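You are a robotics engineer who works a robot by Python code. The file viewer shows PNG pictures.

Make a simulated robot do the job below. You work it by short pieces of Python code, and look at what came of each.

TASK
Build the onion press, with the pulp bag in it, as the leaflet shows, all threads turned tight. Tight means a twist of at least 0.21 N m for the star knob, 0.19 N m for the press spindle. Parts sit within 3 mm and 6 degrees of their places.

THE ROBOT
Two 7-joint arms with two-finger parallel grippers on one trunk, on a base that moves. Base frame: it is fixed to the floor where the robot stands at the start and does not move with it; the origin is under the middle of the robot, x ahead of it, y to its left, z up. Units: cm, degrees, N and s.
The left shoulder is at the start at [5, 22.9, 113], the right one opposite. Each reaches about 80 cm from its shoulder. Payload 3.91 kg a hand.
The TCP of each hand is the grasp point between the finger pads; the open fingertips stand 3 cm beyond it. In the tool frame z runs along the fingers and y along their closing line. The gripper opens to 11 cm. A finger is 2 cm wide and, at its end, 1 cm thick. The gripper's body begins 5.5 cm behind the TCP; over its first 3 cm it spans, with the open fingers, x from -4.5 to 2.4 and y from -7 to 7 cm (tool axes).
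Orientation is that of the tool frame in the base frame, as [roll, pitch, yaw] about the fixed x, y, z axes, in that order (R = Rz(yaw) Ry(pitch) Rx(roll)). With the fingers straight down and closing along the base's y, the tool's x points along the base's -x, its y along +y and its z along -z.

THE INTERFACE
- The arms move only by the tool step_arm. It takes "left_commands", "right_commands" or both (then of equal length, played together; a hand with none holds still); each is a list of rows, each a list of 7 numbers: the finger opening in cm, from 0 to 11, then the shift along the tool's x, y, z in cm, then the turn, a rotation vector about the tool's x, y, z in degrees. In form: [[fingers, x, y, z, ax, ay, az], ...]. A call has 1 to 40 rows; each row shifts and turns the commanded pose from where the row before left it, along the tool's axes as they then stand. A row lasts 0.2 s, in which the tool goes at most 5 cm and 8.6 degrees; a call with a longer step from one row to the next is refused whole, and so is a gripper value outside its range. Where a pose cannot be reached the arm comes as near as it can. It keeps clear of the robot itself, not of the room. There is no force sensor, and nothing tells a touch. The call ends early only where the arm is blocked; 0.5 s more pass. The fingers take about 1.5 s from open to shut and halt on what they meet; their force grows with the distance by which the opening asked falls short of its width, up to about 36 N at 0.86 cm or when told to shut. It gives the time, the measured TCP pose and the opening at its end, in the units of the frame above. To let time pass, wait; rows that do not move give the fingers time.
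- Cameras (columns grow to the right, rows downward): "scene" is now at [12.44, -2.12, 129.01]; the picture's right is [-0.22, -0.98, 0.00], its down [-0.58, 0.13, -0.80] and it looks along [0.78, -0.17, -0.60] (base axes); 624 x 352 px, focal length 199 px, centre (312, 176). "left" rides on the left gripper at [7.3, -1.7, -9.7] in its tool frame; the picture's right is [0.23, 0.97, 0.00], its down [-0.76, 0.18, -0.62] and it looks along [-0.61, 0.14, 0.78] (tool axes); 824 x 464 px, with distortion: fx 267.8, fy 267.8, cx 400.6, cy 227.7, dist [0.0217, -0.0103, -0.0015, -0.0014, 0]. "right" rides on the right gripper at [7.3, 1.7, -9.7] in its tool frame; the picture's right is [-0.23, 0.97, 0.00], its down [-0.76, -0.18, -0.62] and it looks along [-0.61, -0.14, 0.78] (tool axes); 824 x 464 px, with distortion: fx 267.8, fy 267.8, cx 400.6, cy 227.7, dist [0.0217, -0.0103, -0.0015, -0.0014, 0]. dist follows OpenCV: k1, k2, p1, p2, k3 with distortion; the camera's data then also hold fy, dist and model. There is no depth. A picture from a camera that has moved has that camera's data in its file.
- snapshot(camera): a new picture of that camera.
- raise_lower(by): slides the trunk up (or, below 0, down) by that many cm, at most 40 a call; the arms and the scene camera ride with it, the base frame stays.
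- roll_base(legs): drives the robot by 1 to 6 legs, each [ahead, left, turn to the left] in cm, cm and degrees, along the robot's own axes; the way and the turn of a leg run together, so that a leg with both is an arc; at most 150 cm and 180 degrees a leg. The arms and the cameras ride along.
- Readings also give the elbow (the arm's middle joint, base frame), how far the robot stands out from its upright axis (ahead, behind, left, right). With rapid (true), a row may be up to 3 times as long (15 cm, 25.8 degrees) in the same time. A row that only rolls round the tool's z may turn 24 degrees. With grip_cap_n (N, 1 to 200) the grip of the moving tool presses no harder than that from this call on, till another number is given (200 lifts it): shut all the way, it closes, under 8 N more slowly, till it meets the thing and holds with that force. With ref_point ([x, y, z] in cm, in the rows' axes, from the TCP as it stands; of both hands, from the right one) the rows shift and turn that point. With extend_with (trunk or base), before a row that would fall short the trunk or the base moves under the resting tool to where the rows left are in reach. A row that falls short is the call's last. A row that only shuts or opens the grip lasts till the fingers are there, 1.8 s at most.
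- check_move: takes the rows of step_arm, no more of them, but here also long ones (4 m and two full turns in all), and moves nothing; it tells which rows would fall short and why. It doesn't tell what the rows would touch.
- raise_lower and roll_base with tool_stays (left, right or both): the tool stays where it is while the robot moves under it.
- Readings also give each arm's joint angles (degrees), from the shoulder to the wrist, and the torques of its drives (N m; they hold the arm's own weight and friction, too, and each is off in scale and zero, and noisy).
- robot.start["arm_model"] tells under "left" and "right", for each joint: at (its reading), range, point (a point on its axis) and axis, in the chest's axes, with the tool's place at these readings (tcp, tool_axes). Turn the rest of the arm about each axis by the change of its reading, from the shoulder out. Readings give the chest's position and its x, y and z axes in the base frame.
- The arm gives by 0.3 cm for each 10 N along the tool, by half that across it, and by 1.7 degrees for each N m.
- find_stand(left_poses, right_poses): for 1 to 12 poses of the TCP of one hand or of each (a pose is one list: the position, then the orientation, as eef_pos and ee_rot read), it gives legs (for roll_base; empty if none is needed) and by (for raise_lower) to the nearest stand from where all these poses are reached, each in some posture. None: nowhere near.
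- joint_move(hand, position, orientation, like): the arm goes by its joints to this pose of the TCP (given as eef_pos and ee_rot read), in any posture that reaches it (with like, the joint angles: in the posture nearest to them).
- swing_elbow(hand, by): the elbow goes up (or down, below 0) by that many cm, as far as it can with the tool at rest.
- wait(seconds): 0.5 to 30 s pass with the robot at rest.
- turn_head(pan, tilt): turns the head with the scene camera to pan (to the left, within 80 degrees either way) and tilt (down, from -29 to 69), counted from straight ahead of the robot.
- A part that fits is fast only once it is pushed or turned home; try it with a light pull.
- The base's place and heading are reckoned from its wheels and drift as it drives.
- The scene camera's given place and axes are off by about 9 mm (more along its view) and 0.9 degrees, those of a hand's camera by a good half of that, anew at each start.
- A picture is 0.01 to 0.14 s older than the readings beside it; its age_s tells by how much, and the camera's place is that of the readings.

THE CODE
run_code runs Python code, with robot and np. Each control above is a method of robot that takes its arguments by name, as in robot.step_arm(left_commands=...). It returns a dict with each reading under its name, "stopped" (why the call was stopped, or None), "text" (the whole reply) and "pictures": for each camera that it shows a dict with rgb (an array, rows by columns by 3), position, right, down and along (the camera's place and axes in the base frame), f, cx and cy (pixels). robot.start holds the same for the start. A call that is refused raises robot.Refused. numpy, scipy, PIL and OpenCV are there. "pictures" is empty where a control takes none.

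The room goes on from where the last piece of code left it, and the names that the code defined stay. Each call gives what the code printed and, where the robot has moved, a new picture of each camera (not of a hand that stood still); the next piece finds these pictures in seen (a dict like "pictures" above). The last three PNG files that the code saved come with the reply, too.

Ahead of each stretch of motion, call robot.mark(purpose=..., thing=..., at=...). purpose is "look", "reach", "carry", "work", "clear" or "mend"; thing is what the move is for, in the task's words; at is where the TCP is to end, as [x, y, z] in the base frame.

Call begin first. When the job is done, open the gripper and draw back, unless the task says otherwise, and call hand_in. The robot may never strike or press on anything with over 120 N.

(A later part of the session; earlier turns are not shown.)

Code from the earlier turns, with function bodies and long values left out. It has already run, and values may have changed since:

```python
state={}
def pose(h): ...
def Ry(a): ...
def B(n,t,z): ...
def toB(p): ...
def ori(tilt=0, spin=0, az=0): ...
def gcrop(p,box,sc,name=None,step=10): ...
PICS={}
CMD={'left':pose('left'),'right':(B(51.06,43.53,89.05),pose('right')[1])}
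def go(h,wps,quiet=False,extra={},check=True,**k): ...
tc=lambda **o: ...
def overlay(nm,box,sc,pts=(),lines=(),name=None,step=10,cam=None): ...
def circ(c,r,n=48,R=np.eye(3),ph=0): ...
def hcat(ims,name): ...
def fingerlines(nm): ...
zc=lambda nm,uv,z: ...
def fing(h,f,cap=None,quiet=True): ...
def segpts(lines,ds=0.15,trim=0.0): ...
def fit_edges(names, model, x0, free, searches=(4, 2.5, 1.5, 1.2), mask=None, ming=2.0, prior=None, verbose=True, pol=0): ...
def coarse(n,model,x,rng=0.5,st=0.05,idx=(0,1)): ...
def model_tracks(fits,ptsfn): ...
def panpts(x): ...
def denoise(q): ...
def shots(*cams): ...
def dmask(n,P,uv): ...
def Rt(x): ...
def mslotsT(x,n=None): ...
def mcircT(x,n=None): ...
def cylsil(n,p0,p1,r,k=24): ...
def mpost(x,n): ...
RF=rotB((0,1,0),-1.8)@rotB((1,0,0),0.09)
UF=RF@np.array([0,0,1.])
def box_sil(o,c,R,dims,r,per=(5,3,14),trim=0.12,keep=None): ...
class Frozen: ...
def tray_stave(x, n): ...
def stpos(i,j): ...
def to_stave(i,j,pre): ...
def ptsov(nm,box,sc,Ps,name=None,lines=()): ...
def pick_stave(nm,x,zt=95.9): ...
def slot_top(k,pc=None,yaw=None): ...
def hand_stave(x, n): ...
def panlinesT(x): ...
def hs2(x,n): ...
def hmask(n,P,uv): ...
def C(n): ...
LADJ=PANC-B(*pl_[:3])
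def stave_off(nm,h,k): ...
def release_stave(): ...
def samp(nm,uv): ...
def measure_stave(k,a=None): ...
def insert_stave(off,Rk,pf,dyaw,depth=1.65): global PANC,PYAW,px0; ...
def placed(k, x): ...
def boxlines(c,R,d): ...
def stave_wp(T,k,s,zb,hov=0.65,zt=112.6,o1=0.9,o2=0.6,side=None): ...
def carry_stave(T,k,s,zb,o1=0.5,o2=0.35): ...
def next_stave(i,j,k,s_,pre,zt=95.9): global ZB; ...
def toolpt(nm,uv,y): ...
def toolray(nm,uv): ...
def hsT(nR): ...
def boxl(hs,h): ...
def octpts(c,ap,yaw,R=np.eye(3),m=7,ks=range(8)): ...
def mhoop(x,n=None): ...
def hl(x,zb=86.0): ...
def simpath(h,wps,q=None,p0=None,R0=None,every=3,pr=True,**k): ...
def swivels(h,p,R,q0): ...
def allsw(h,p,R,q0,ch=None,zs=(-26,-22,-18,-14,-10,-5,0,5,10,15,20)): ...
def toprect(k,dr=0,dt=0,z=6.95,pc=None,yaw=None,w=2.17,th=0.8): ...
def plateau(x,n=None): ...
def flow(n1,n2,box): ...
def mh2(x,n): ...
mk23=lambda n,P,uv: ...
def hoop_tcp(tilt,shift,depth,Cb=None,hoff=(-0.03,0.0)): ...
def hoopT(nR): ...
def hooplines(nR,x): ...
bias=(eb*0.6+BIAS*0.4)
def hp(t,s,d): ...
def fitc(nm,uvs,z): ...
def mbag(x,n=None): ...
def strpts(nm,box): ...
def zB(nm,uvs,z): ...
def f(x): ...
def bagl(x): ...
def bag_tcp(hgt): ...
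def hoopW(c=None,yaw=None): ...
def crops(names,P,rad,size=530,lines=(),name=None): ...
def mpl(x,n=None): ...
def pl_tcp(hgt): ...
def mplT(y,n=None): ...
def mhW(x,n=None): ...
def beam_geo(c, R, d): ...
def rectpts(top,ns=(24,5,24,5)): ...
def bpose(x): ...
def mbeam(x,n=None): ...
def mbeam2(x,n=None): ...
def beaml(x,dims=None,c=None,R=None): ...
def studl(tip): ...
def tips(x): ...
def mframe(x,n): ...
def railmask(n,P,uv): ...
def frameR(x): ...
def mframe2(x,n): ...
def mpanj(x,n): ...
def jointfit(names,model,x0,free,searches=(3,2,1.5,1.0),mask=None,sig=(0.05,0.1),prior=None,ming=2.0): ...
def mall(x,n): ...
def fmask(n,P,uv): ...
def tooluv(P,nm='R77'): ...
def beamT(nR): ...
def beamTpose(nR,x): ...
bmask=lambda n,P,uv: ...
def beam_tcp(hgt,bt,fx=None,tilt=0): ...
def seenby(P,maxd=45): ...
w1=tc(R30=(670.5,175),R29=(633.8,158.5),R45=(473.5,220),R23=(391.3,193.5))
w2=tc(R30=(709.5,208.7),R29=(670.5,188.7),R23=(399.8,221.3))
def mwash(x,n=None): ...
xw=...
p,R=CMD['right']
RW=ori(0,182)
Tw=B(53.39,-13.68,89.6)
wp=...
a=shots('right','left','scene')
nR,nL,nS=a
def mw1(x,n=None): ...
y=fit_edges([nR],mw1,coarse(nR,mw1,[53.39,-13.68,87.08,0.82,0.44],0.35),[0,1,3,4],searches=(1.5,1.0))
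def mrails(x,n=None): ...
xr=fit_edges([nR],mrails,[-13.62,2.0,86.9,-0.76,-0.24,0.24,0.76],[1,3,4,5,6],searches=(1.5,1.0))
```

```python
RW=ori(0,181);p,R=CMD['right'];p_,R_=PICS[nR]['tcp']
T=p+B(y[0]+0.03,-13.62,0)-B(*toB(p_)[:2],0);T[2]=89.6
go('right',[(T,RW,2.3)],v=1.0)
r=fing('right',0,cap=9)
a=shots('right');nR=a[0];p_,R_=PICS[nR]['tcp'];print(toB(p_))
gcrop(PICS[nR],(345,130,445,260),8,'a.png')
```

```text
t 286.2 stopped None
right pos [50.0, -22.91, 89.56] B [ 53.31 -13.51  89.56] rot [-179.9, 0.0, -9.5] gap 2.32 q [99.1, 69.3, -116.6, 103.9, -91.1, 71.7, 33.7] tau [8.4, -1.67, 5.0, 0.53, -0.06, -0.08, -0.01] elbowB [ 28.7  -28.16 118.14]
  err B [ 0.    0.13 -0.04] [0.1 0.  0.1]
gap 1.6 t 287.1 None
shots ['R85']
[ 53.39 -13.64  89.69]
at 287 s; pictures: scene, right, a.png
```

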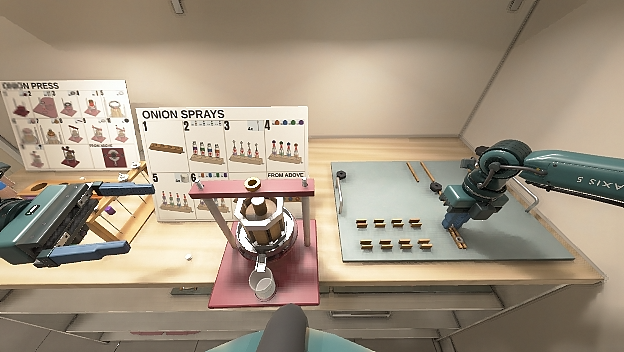

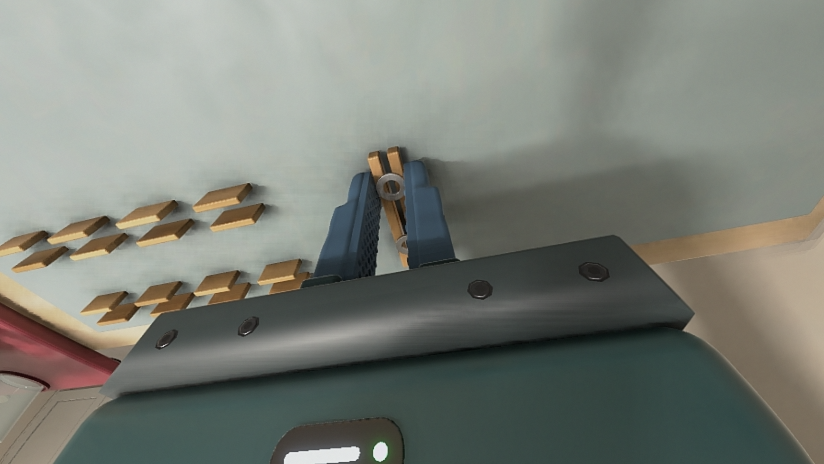

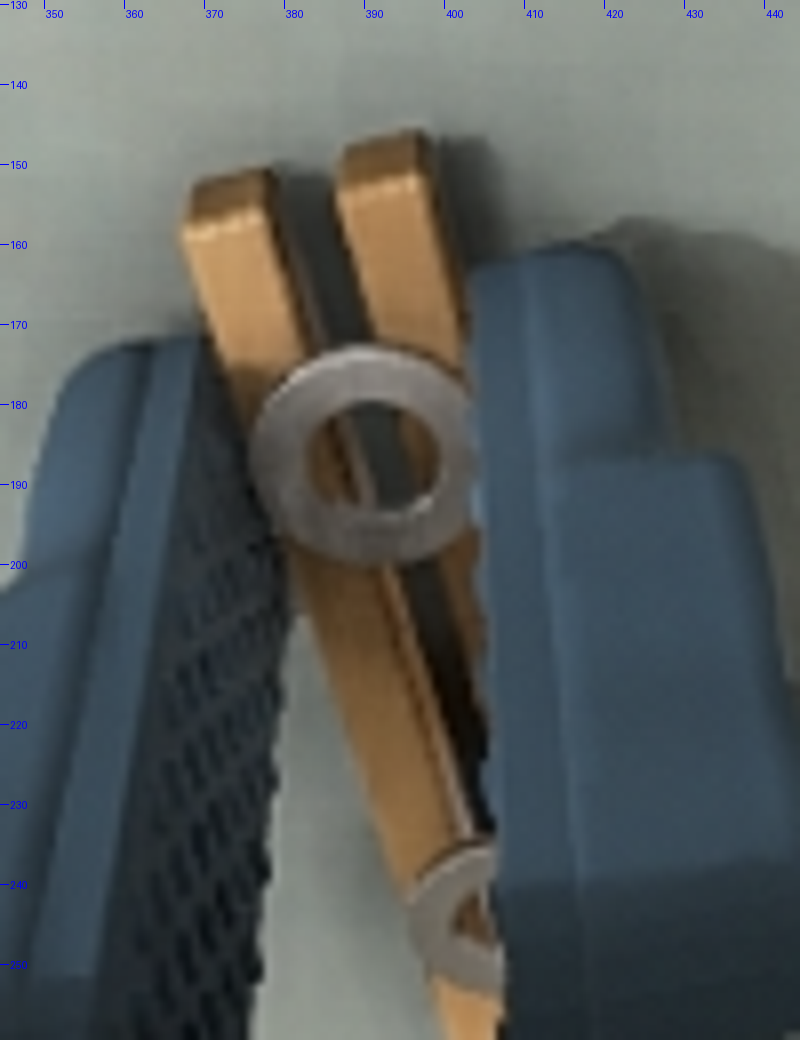

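```python
wmask=lambda n,P,uv:uv[:,0]<401.5
def washT(nR):
    def mod(x,n=None):
        p_,R_=PICS[nR]['tcp'];R=R_@Ry(x[3]);c=p_+R_@np.array(x[:3]);return segpts([circ(c,0.805,40,R),circ(c,0.43,24,R)])
    return mod
w0=fit_edges([nR],washT(nR),coarse(nR,washT(nR),[0,0,2.55,0],0.25),[0,1],searches=(1.5,1.0),mask=wmask)
TLs=B(47.02,41.13,109.3);TRs=B(47.45,23.5,109.3)
Rw=RF@ori(0,181)
def wash_tcp(tip,hgt,w): return tip+UF*(hgt+0.18)-Rw@np.array(w[:3])-bias
robot.mark(purpose="carry",thing="washer",at=list(wash_tcp(TLs,-1.2,w0)))
r=go('right',[(T+B(0,0,1.2),RW,0)],v=0.5,quiet=True)
a=shots('right');nR=a[0];w1=fit_edges([nR],washT(nR),w0,[0,1],searches=(2,1.5,1.0),mask=wmask);print(r['right_finger_gap'])
gcrop(PICS[nR],(345,130,445,260),6,'b.png')
if r['right_finger_gap']>1.45 and np.abs(w1-w0).max()<0.08:
    pb=wash_tcp(TLs,1.3,w1)
    go('right',[(T+B(0,0.5,6),RW,0),(B(52,8,111),RW,0),(B(48.5,24,116.5),Rw,0),(pb+UF*2.5+B(0,-1,0),Rw,0),(pb,Rw,0)],blend=1)
    a=shots('right','left','scene');nR,nL,nS=a;PICS[nL]['adj']=LADJ
    w2=fit_edges([nR],washT(nR),w1,[0,1],searches=(2,1.5,1.0),mask=wmask);p_,R_=PICS[nR]['tcp'];wc=p_+R_@w2[:3]
    overlay(nR,(345,130,445,230),10,lines=[circ(wc,0.805,40,R_),circ(wc,0.43,40,R_)]+studl(TLs)[:2]+[circ(TLs-UF*1.63,0.47,24,RF)],name='a.png')
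    gcrop(PICS[nL],(340,0,480,120),7,'c.png')
```

```text
[0.06 0.02 2.55 0.  ] {'R85': (52, 0.17)}
shots ['R86']
[0.01 0.02 2.55 0.  ] {'R86': (24, 0.4)}
0.0
at 289 s; pictures: scene, right, b.png
```

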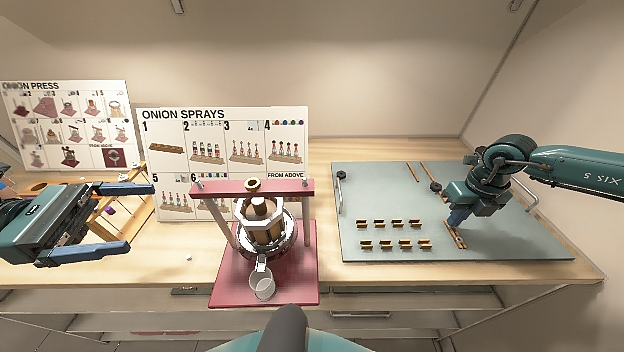

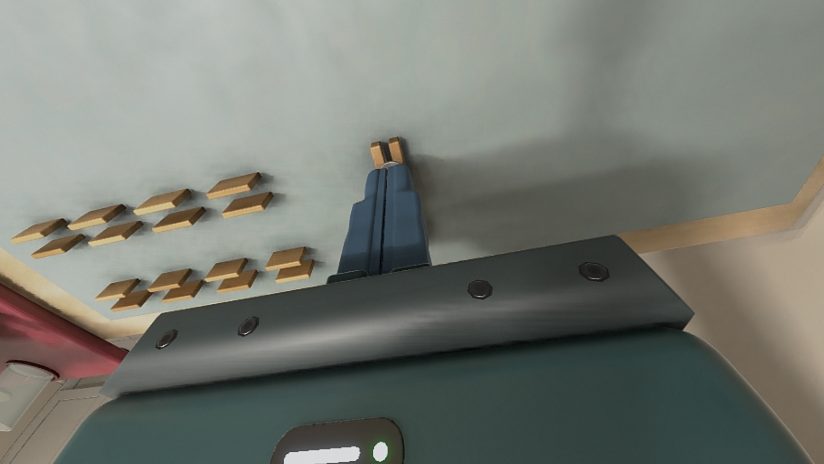

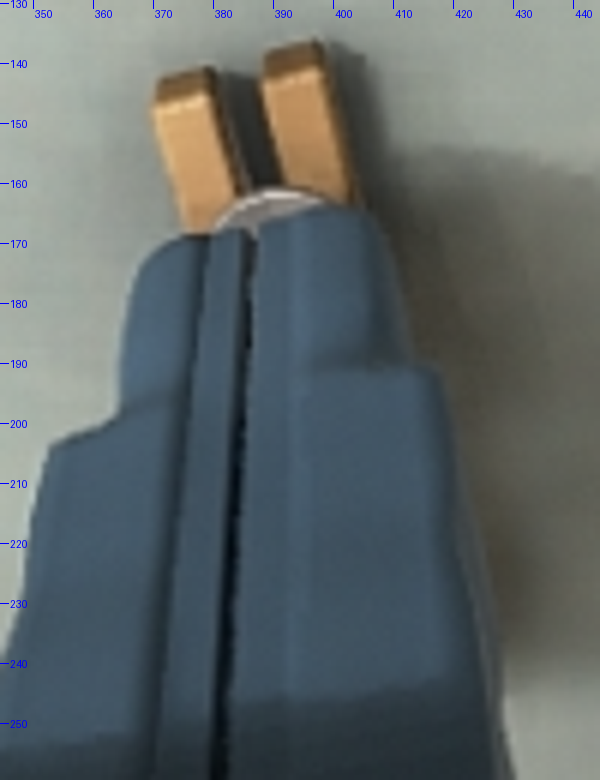

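```python
RW=ori(0,271);p,R=CMD['right']
robot.mark(purpose="mend",thing="washer",at=list(T))
go('right',[(p+B(0,0,0.2),RW,2.7)],w=15)
a=shots('right');nR=a[0]
y=fit_edges([nR],mw1,coarse(nR,mw1,[53.39,-13.62,87.12,0.805,0.43],0.35),[0,1],searches=(1.5,1.0))
xw3,D=jointfit([nR,'R84','R85','R30','R45','R23'],lambda x,n:mw1(x),[53.39,-13.62,87.12,0.805,0.43],list(range(5)),searches=(1.5,1.0),mask=lambda n,P,uv:(uv[:,0]<401.5)|(n!='R85'))
overlay(nR,(335,110,445,240),8,lines=[circ(B(*y[:3]),y[3]),circ(B(*y[:3]),y[4])],name='a.png')
```

```text
t 290.9 stopped None
right pos [49.98, -23.01, 91.09] B [ 53.31 -13.61  91.09] rot [180.0, -0.1, 80.5] gap 2.74 q [100.3, 69.8, -115.7, 104.5, -90.5, 73.6, -56.3] tau [8.62, -1.93, 5.23, 0.2, -0.04, -0.08, -0.03] elbowB [ 28.52 -28.08 118.32]
  err B [0.   0.03 0.09] [-0.   0.1  0.1]
shots ['R87']
[ 53.47 -13.67  87.12   0.81   0.43] {'R87': (50, 0.22)}
[53.429, -13.636, 87.155, 0.799, 0.433] {'R87': (51, 0.19), 'R84': (52, 0.17), 'R85': (42, 0.18), 'R30': (36, 0.25), 'R45': (46, 0.2), 'R23': (51, 0.19)}
sd [0.035, 0.028, 0.057, 0.006, 0.007]
at 291 s; pictures: scene, right, a.png
```

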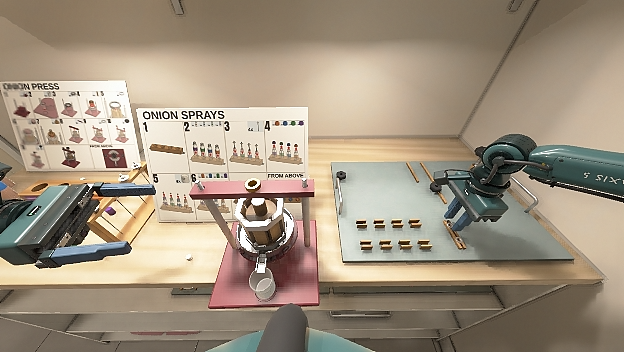

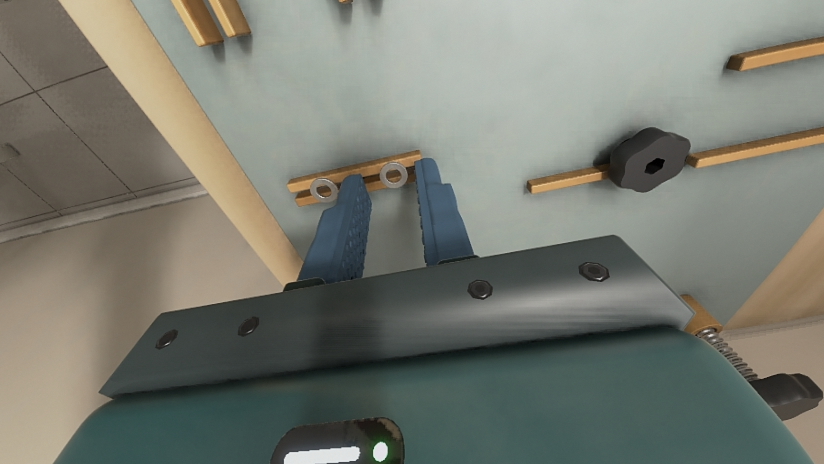

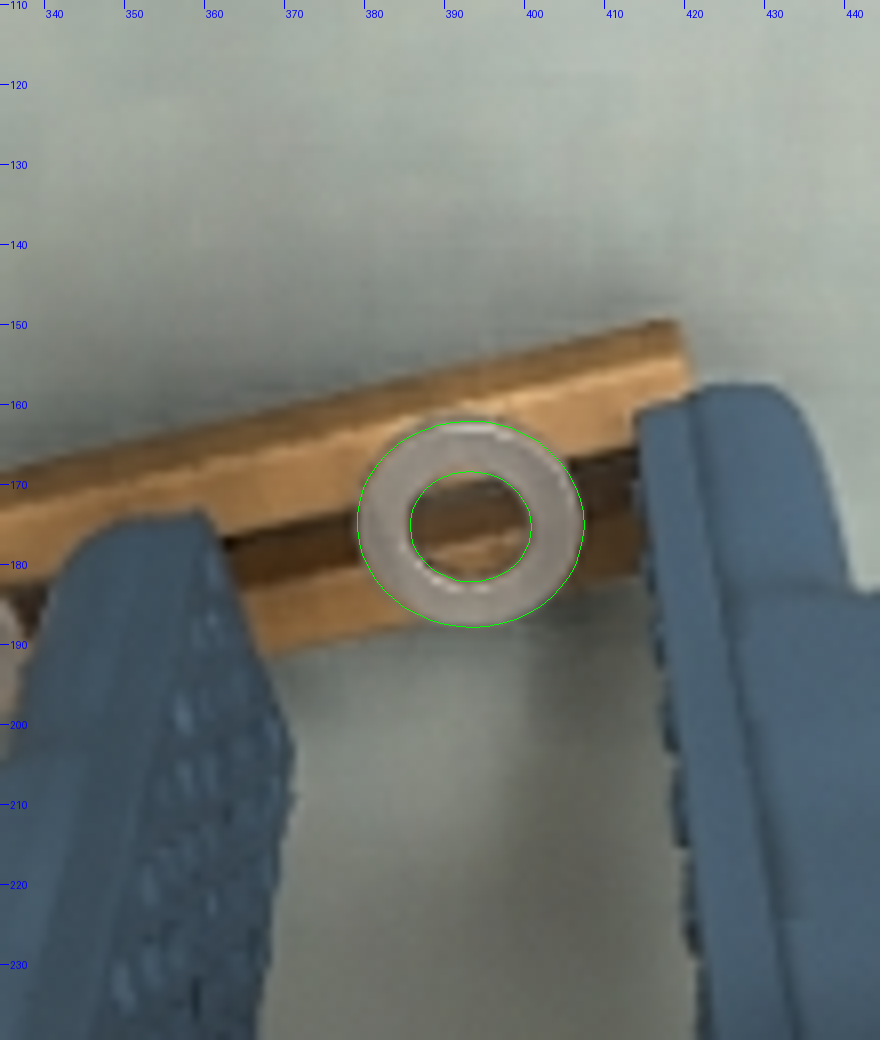

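```python
p,R=CMD['right'];p_,R_=PICS[nR]['tcp']
T=p+B(y[0]-0.02,y[1]+0.02,0)-B(*toB(p_)[:2],0);T[2]=89.8
go('right',[(T+B(0,0,0.4),RW,2.2),(T,RW,2.2)],v=0.5)
a=shots('right');nR=a[0];p_,R_=PICS[nR]['tcp'];print(toB(p_))
w0=fit_edges([nR],washT(nR),coarse(nR,washT(nR),[0,0,2.8,0],0.25),[0,1],searches=(1.5,1.0),mask=wmask)
overlay(nR,(345,130,445,230),8,lines=fingerlines(nR),name='b.png')
r=fing('right',0,cap=14)
a=shots('right');nR=a[0];p_,R_=PICS[nR]['tcp'];print(toB(p_))
w0=fit_edges([nR],washT(nR),coarse(nR,washT(nR),[0,0,2.8,0],0.25),[0,1],searches=(1.5,1.0),mask=wmask)
gcrop(PICS[nR],(345,130,445,230),8,'a.png')
```

```text
t 292.3 stopped None
right pos [50.07, -23.25, 89.95] B [ 53.44 -13.83  89.95] rot [180.0, 0.0, 80.5] gap 2.39 q [98.9, 69.3, -116.0, 103.8, -91.1, 72.1, -56.3] tau [7.53, -2.08, 4.55, 0.43, 0.07, -0.1, -0.07] elbowB [ 28.87 -28.26 118.27]
  err B [ 0.05 -0.16  0.15] [-0.  -0.   0.1]
shots ['R88']
[ 53.5  -13.77  89.96]
[0.04 0.05 2.8  0.  ] {'R88': (51, 0.14)}
gap 1.46 t 293.4 None
shots ['R89']
[ 53.47 -13.75  89.96]
[-0.04  0.06  2.8   0.  ] {'R89': (51, 0.24)}
at 293 s; pictures: scene, right, b.png, a.png
```

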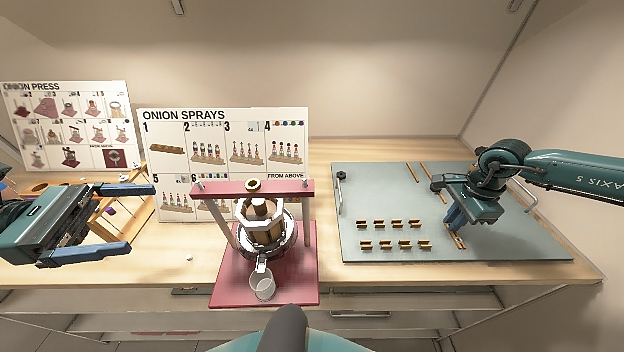

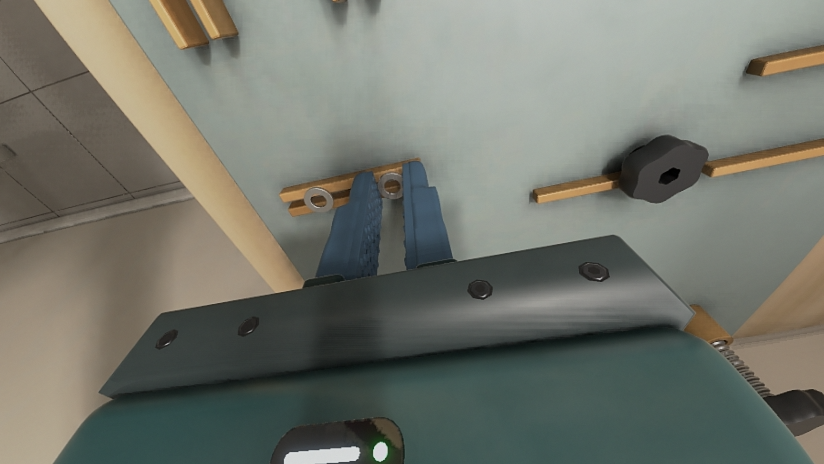

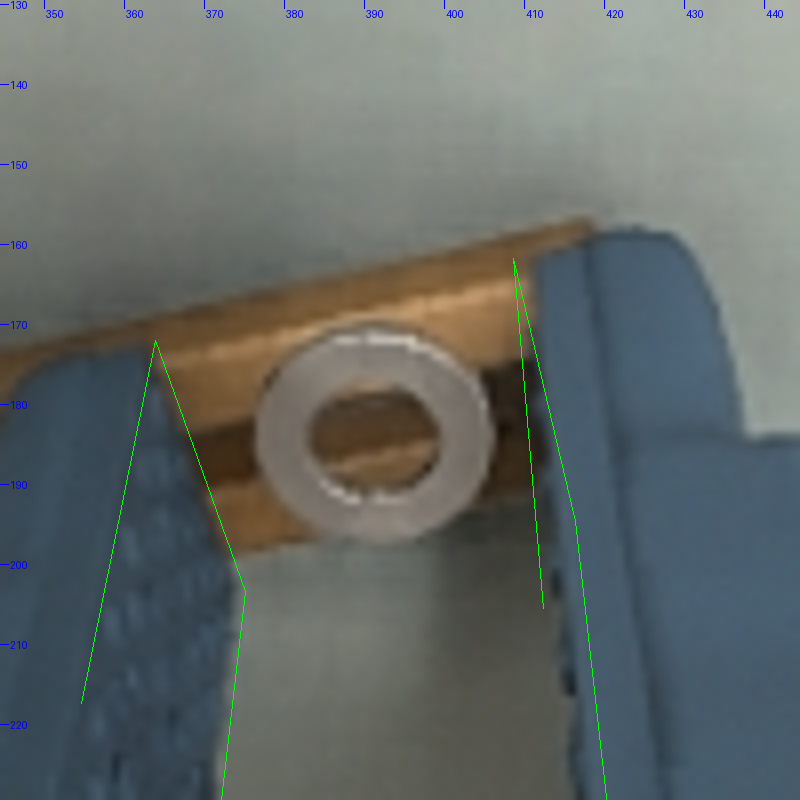

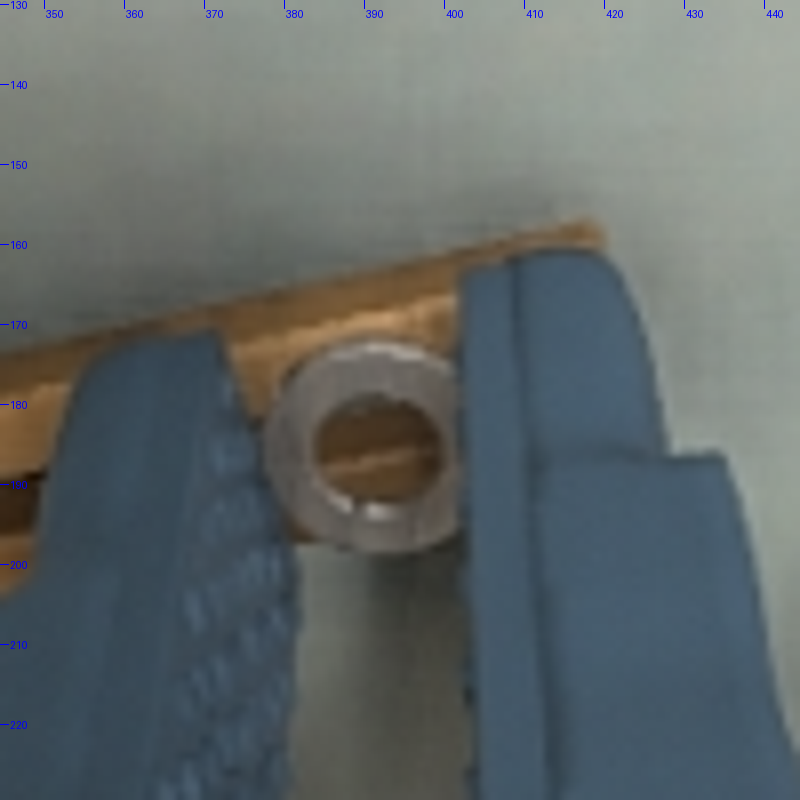

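```python
Rw=RF@ori(0,271)
robot.mark(purpose="carry",thing="washer",at=list(wash_tcp(TLs,-1.3,w0)))
r=go('right',[(T+B(0,0,1.2),RW,0)],v=0.6,quiet=True)
a=shots('right');nR=a[0];w1=fit_edges([nR],washT(nR),w0,[0,1],searches=(2,1.5,1.0),mask=wmask);print(r['right_finger_gap'])
gcrop(PICS[nR],(345,130,445,230),6,'b.png')
if r['right_finger_gap']>1.35 and np.abs(w1-w0).max()<0.08:
    pb=wash_tcp(TLs,1.3,w1)
    go('right',[(T+B(0,0.5,6),RW,0),(B(52,8,111),RW,0),(B(48.5,24,116.5),Rw,0),(pb+UF*2.5+B(0,-1,0),Rw,0),(pb,Rw,0)],blend=1)
    a=shots('right','left','scene');nR,nL,nS=a;PICS[nL]['adj']=LADJ
    w2=fit_edges([nR],washT(nR),w1,[0,1],searches=(2,1.5,1.0),mask=wmask);p_,R_=PICS[nR]['tcp'];wc=p_+R_@w2[:3]
    overlay(nR,(345,130,445,230),10,lines=[circ(wc,0.805,40,R_),circ(wc,0.43,40,R_)]+studl(TLs)[:2]+[circ(TLs-UF*1.63,0.47,24,RF)],name='a.png')
    overlay(nL,(360,0,460,90),10,lines=[circ(wc,0.805,40,R_)]+studl(TLs)[:1],name='c.png')
```

```text
shots ['R90']
[-0.01  0.05  2.8   0.  ] {'R90': (52, 0.24)}
1.45
t 298.8 stopped None
right pos [53.55, 31.96, 113.57] B [ 46.9   41.1  113.57] rot [178.3, -0.1, 80.3] gap 1.45 q [120.4, -17.5, -94.5, 65.8, -59.6, 89.4, -8.1] tau [10.37, 5.76, 4.25, -2.31, -0.1, -0.14, -0.01] elbowB [ 40.99  11.37 131.67]
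  err B [ 0.21 -0.02 -0.01] [0.1  0.03 0.3 ]
shots ['R91', 'L91', 'S91']
[0.01 0.05 2.8  0.  ] {'R91': (48, 0.21)}
at 299 s; pictures: scene, right, b.png, a.png, c.png
```

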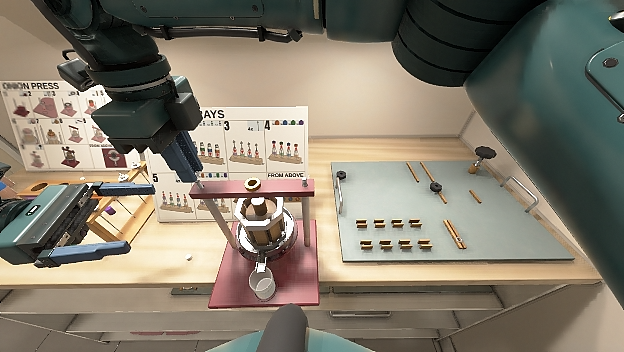

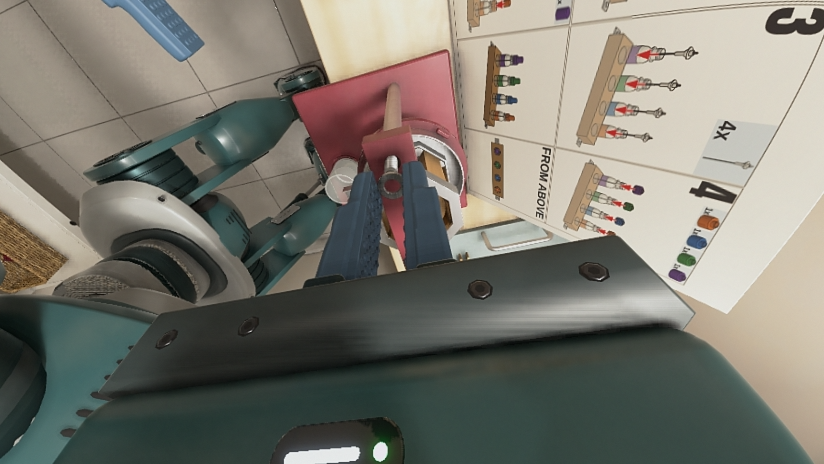

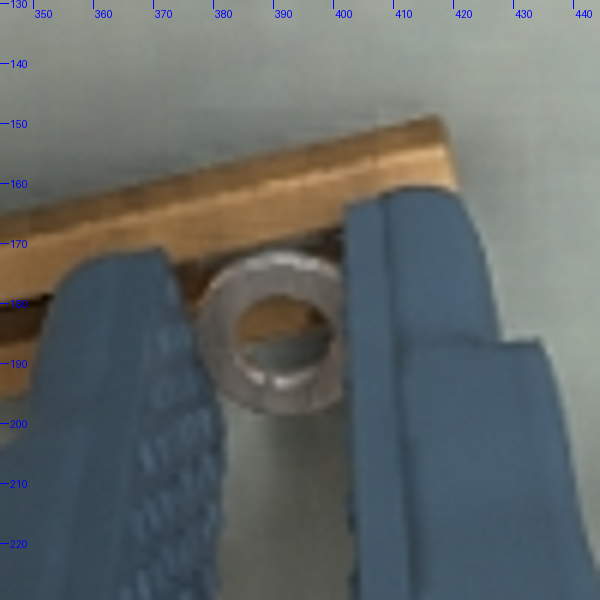

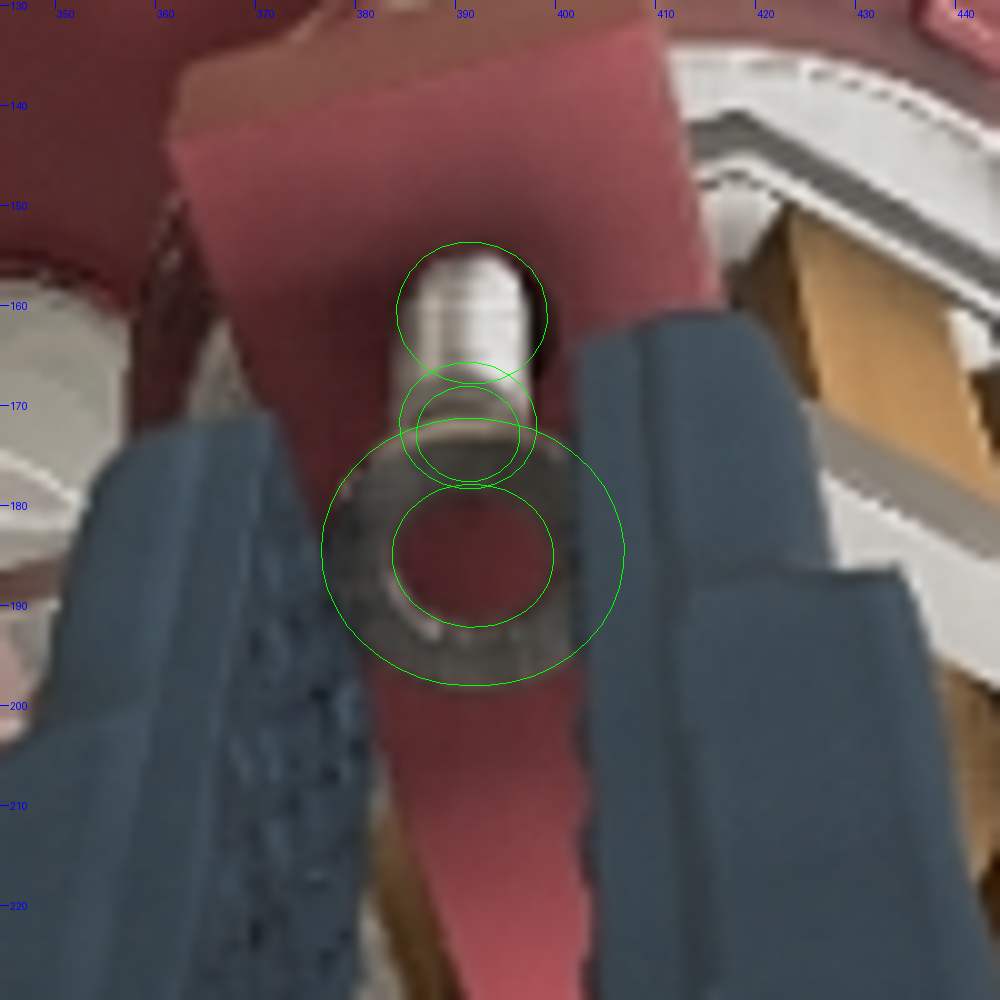

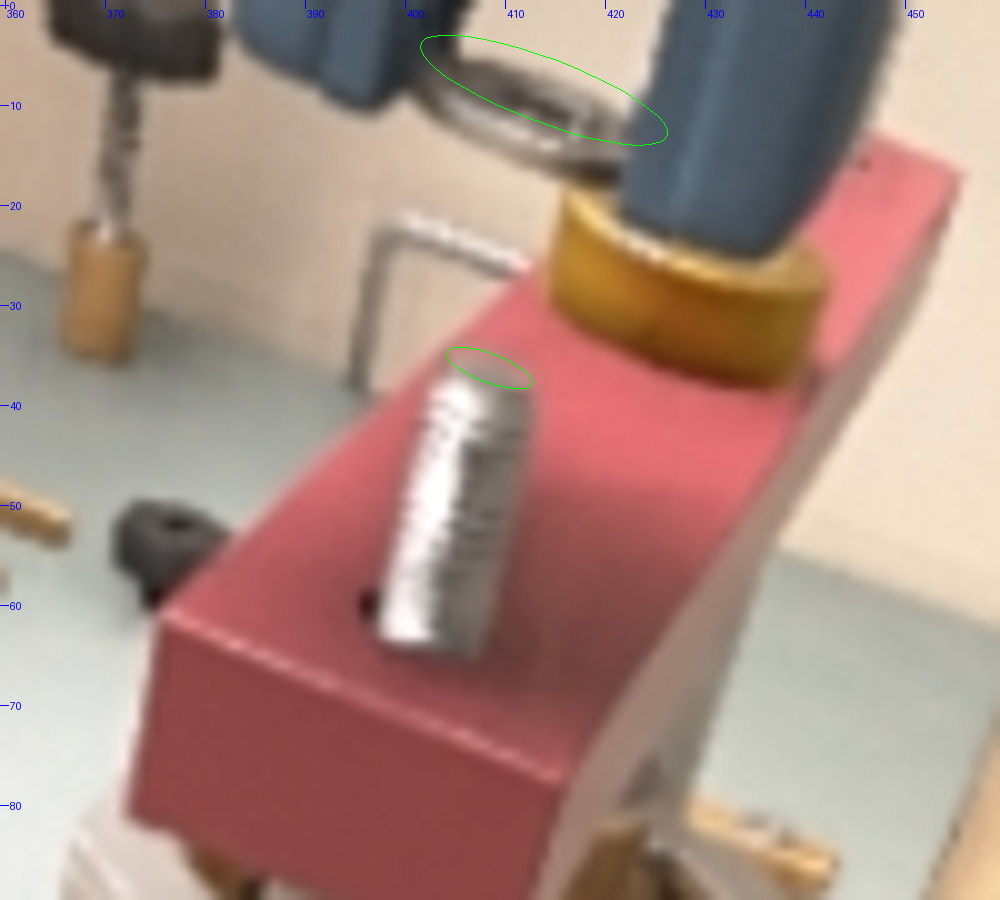

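```python
off=toB(RF.T@(wc-TLs));print(off)
p,R=CMD['right'];p1=p-B(off[0]+0.04,off[1],0)
go('right',[(p1-UF*0.9,R,0),(p1-UF*1.75,R,0)],v=0.3)
a=shots('right','left');nR,nL=a
gcrop(PICS[nR],(345,130,445,230),8,'a.png');gcrop(PICS[nL],(360,0,460,90),9,'c.png')
```

```text
[0.06 0.03 1.49]
t 300.5 stopped None
right pos [53.48, 32.07, 111.89] B [ 46.81  41.2  111.89] rot [178.3, -0.1, 80.3] gap 1.45 q [119.1, -17.2, -95.6, 67.8, -60.6, 87.5, -7.1] tau [9.73, 5.85, 3.88, -2.62, -0.09, 0.16, -0.03] elbowB [ 41.08  11.55 131.09]
  err B [0.16 0.1  0.06] [0.1  0.03 0.3 ]
shots ['R92', 'L92']
at 301 s; pictures: scene, right, a.png, c.png
```

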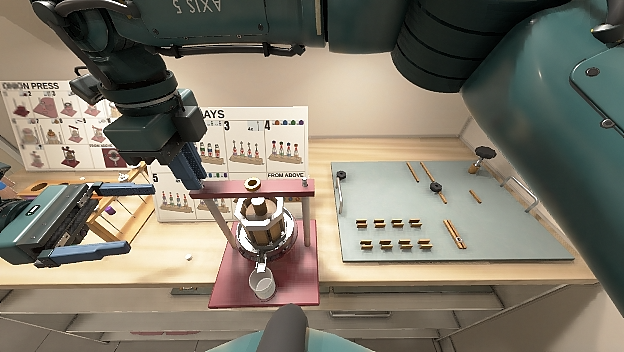

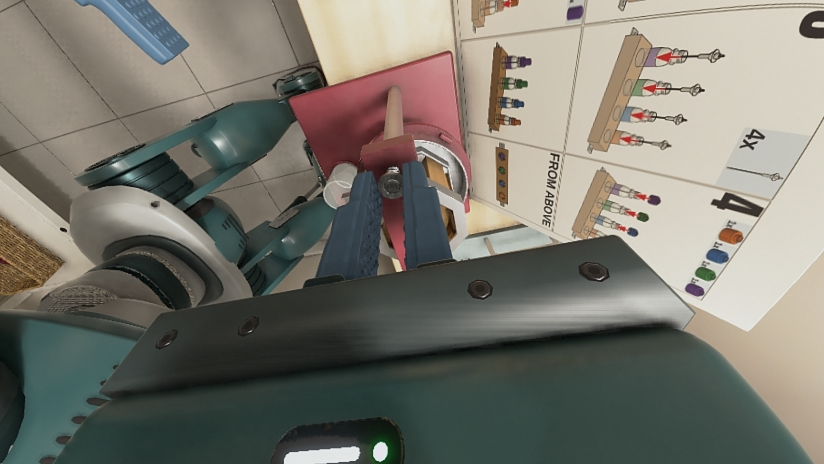

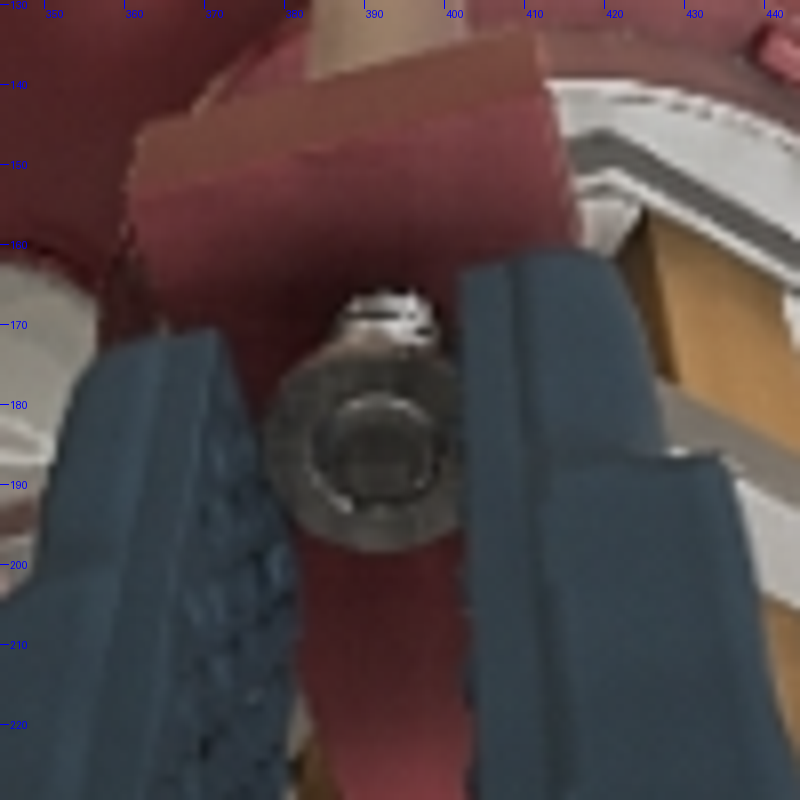

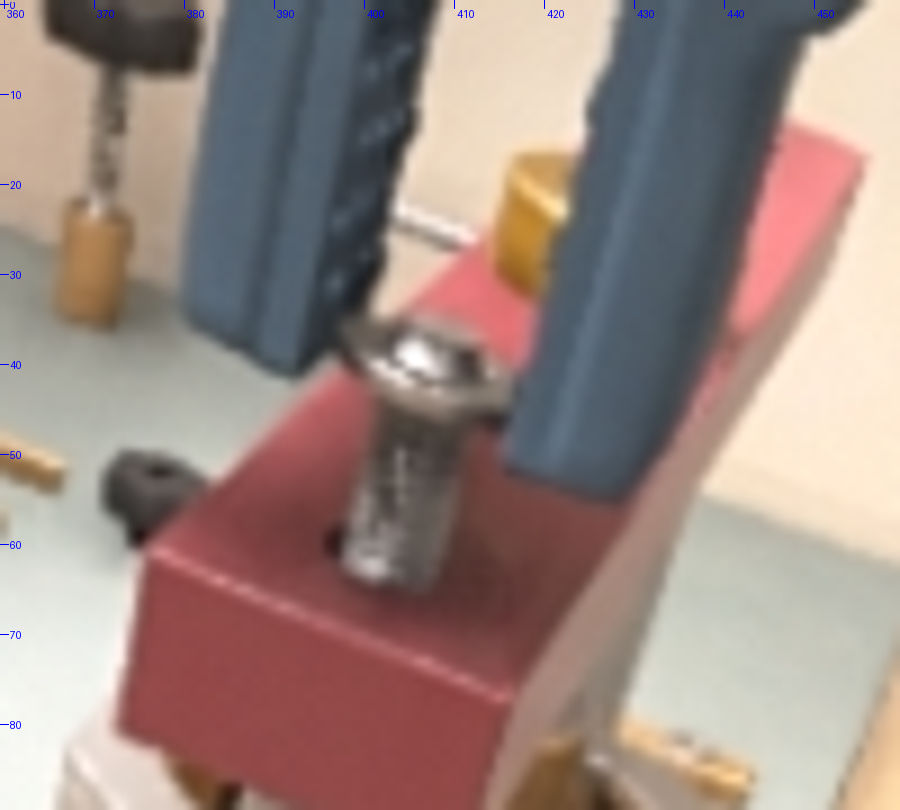

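```python
go('right',[(p1-UF*2.8,R,0)],v=0.4)
robot.mark(purpose="clear",thing="washer",at=list(p1+UF*2))
fing('right',2.4)
a=shots('right','left');nR,nL=a
gcrop(PICS[nL],(360,0,460,90),9,'c.png')
p,R=CMD['right'];Tw=B(49.24,-13.78,89.8)
robot.mark(purpose="reach",thing="washer",at=list(Tw))
go('right',[(p+UF*2.5,R,2.4),(B(47.5,36,115.5),R,2.5),(B(48.5,20,115.5),RW,2.6),(B(49.2,-8,100),RW,2.6),(Tw+B(0,0.3,4.5),RW,2.6),(Tw+B(0,0,1.5),RW,2.6)],blend=1);print(state['stands out'])
a=shots('right','left');nR,nL=a
y=fit_edges([nR],mw1,coarse(nR,mw1,[49.24,-13.78,87.14,0.805,0.43],0.35),[0,1],searches=(1.5,1.0))
overlay(nR,(335,110,445,240),7,lines=[circ(B(*y[:3]),y[3]),circ(B(*y[:3]),y[4])],name='a.png');gcrop(PICS[nL],(360,0,460,90),9,'b.png')
```

```text
t 301.8 stopped None
right pos [53.51, 32.04, 110.77] B [ 46.85  41.17 110.77] rot [178.3, -0.1, 80.3] gap 1.45 q [118.1, -17.3, -96.5, 68.6, -61.3, 86.3, -6.6] tau [10.04, 5.34, 3.98, -2.32, -0.14, -0.11, -0.02] elbowB [ 41.5   11.34 130.51]
  err B [ 0.17  0.08 -0.01] [0.1  0.03 0.3 ]
gap 2.42 t 302.4 None
shots ['R93', 'L93']
t 306.7 stopped None
right pos [46.02, -22.49, 91.2] B [ 49.32 -13.81  91.2 ] rot [179.9, -0.1, 80.4] gap 2.62 q [99.1, 77.3, -113.6, 113.4, -93.9, 75.6, -54.2] tau [6.76, -0.86, 4.68, 1.18, -0.14, -0.12, -0.04] elbowB [ 24.86 -29.82 118.14]
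  err B [ 0.08 -0.03 -0.1 ] [-0.1  0.1  0.2]
[43.8, 29.5, 58.2, 59.2]
shots ['R94', 'L94']
[ 49.27 -13.63  87.14   0.81   0.43] {'R94': (52, 0.19)}
at 307 s; pictures: scene, right, c.png, a.png, b.png
```

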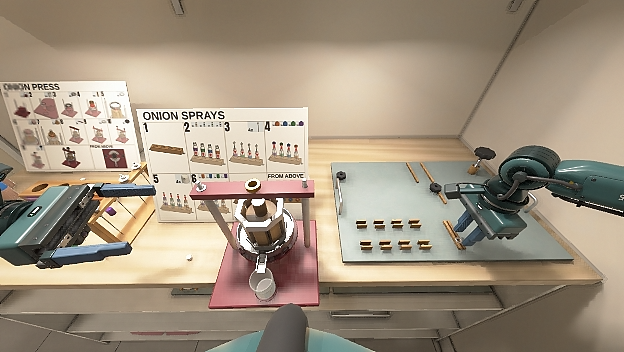

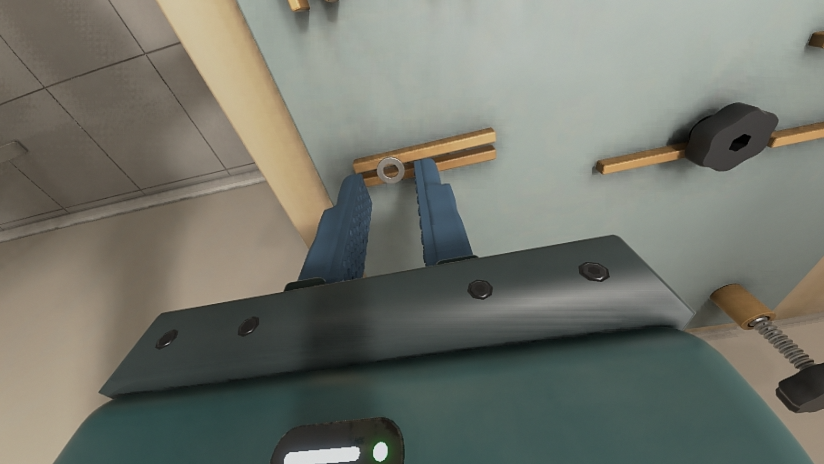

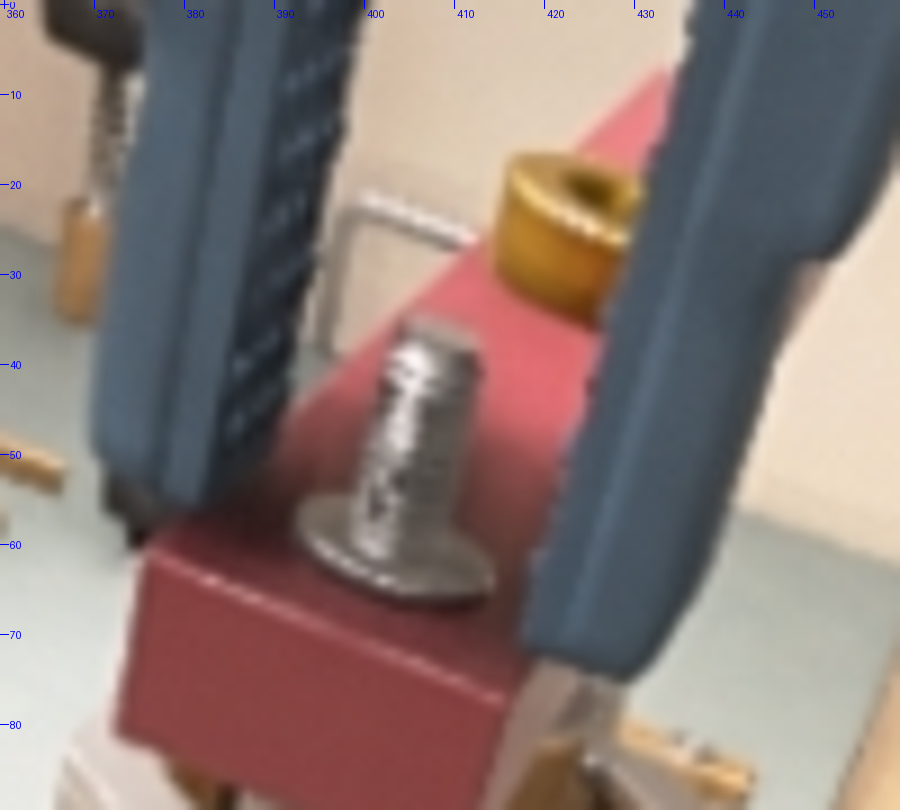

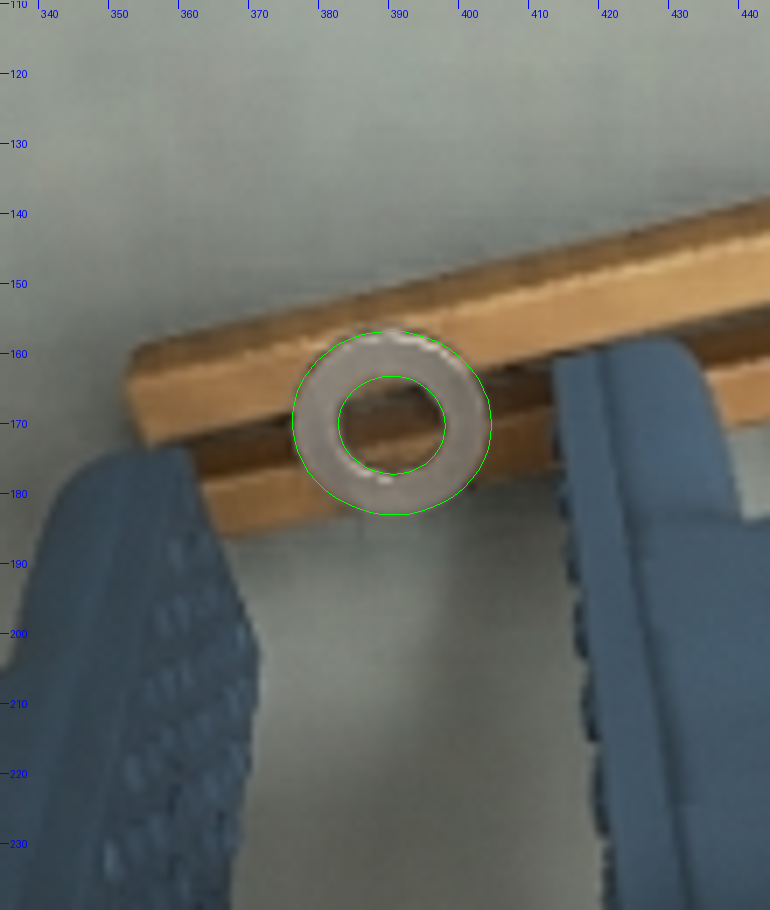

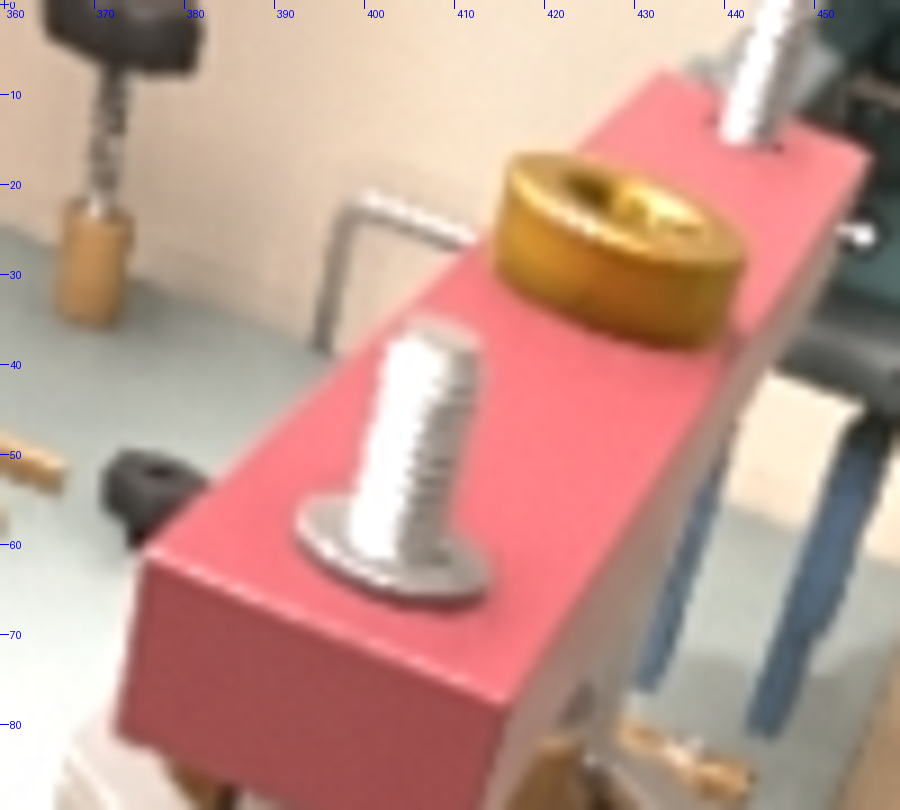

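```python
p,R=CMD['right'];p_,R_=PICS[nR]['tcp']
T=p+B(y[0]-0.03,y[1]-0.02,0)-B(*toB(p_)[:2],0);T[2]=89.8
go('right',[(T+B(0,0,0.4),RW,2.2),(T,RW,2.2)],v=0.5)
e=(pose('right')[0]-T)[2];print(e)
r=fing('right',0,cap=14)
a=shots('right');nR=a[0];p_,R_=PICS[nR]['tcp'];print(toB(p_))
w0=fit_edges([nR],washT(nR),coarse(nR,washT(nR),[0,0,2.8,0],0.25),[0,1],searches=(1.5,1.0),mask=wmask)
gcrop(PICS[nR],(345,130,445,230),6,'b.png')
if 1.35<r['right_finger_gap']<1.62:
    robot.mark(purpose="carry",thing="washer",at=list(wash_tcp(TRs,-1.3,w0)))
    r=go('right',[(T+B(0,0,1.2),RW,0)],v=0.6,quiet=True)
    a=shots('right');nR=a[0];w1=fit_edges([nR],washT(nR),w0,[0,1],searches=(2,1.5,1.0),mask=wmask);print(r['right_finger_gap'])
    if r['right_finger_gap']>1.35 and np.abs(w1-w0).max()<0.08:
        pb=wash_tcp(TRs,1.3,w1)
        go('right',[(T+B(0,0.5,6),RW,0),(B(48.5,8,112),RW,0),(pb+UF*2.3+B(0,-3,0),Rw,0),(pb+UF*1.2,Rw,0),(pb,Rw,0)],blend=1)
        a=shots('right','left','scene');nR,nL,nS=a;PICS[nL]['adj']=LADJ
        w2=fit_edges([nR],washT(nR),w1,[0,1],searches=(2,1.5,1.0),mask=wmask);p_,R_=PICS[nR]['tcp'];wc=p_+R_@w2[:3]
        overlay(nR,(345,130,445,230),10,lines=[circ(wc,0.805,40,R_),circ(wc,0.43,40,R_)]+studl(TRs)[:2]+[circ(TRs-UF*1.63,0.47,24,RF)],name='a.png')
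        gcrop(PICS[nR],(370,145,415,205),16,'c.png')
```

```text
t 307.8 stopped None
right pos [46.06, -22.37, 90.1] B [ 49.34 -13.69  90.1 ] rot [179.9, 0.0, 80.4] gap 2.3 q [97.3, 76.3, -114.2, 112.9, -95.1, 73.5, -53.4] tau [6.18, -1.58, 4.49, 0.99, -0.12, -0.33, 0.0] elbowB [ 25.43 -29.83 117.56]
  err B [ 0.12 -0.13  0.3 ] [-0.1 -0.   0.2]
0.29999999999999716
gap 1.55 t 308.8 None
shots ['R95']
[ 49.3  -13.62  90.05]
[-0.07  0.06  2.8   0.  ] {'R95': (53, 0.22)}
shots ['R96']
[0.01 0.07 2.8  0.  ] {'R96': (51, 0.29)}
1.42
at 310 s; pictures: scene, right, b.png
```

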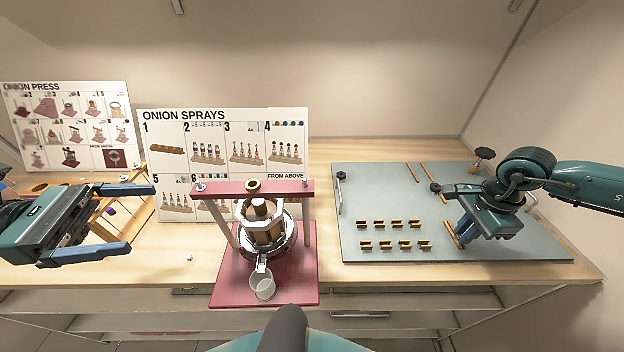

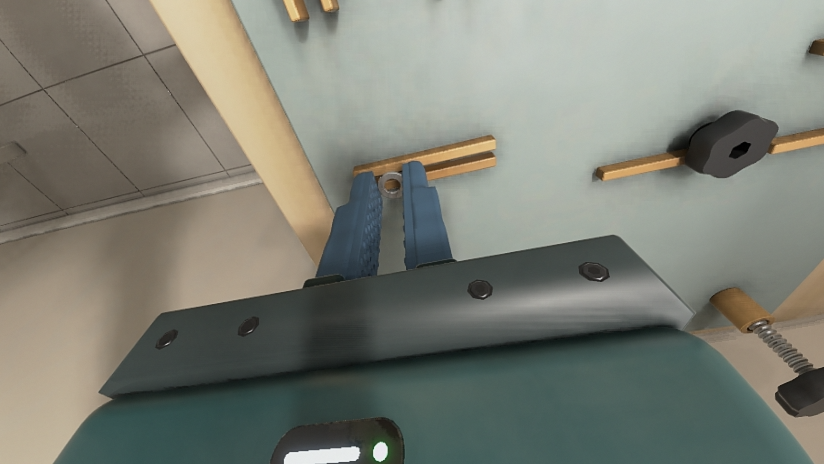

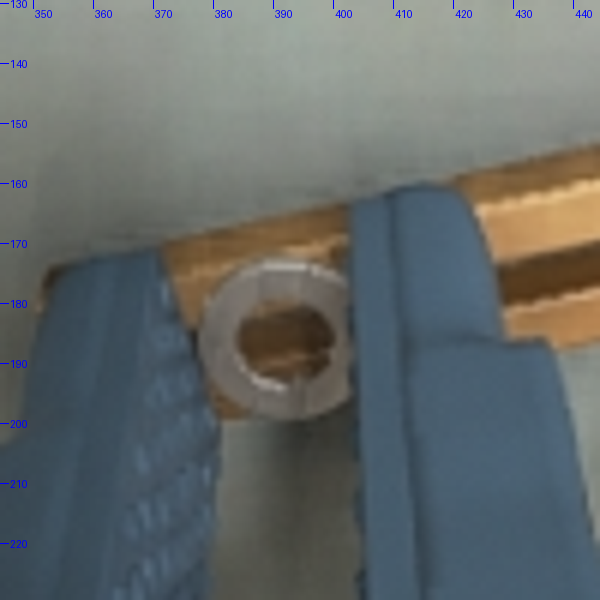

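```python
w1=fit_edges([nR],washT(nR),w1,[0,1,3],searches=(1.5,1.0),mask=wmask);w1b=fit_edges(['R90'],washT('R90'),w1,[0,1,3],searches=(1.5,1.0),mask=wmask)
hcat([gcrop(PICS[n],(365,155,420,210),12) for n in ('R90',nR)],'a.png')
```

```text
[0.02 0.07 2.8  2.88] {'R96': (52, 0.21)}
[-0.01  0.05  2.8  -1.88] {'R90': (51, 0.26)}
at 310 s; pictures: a.png
```

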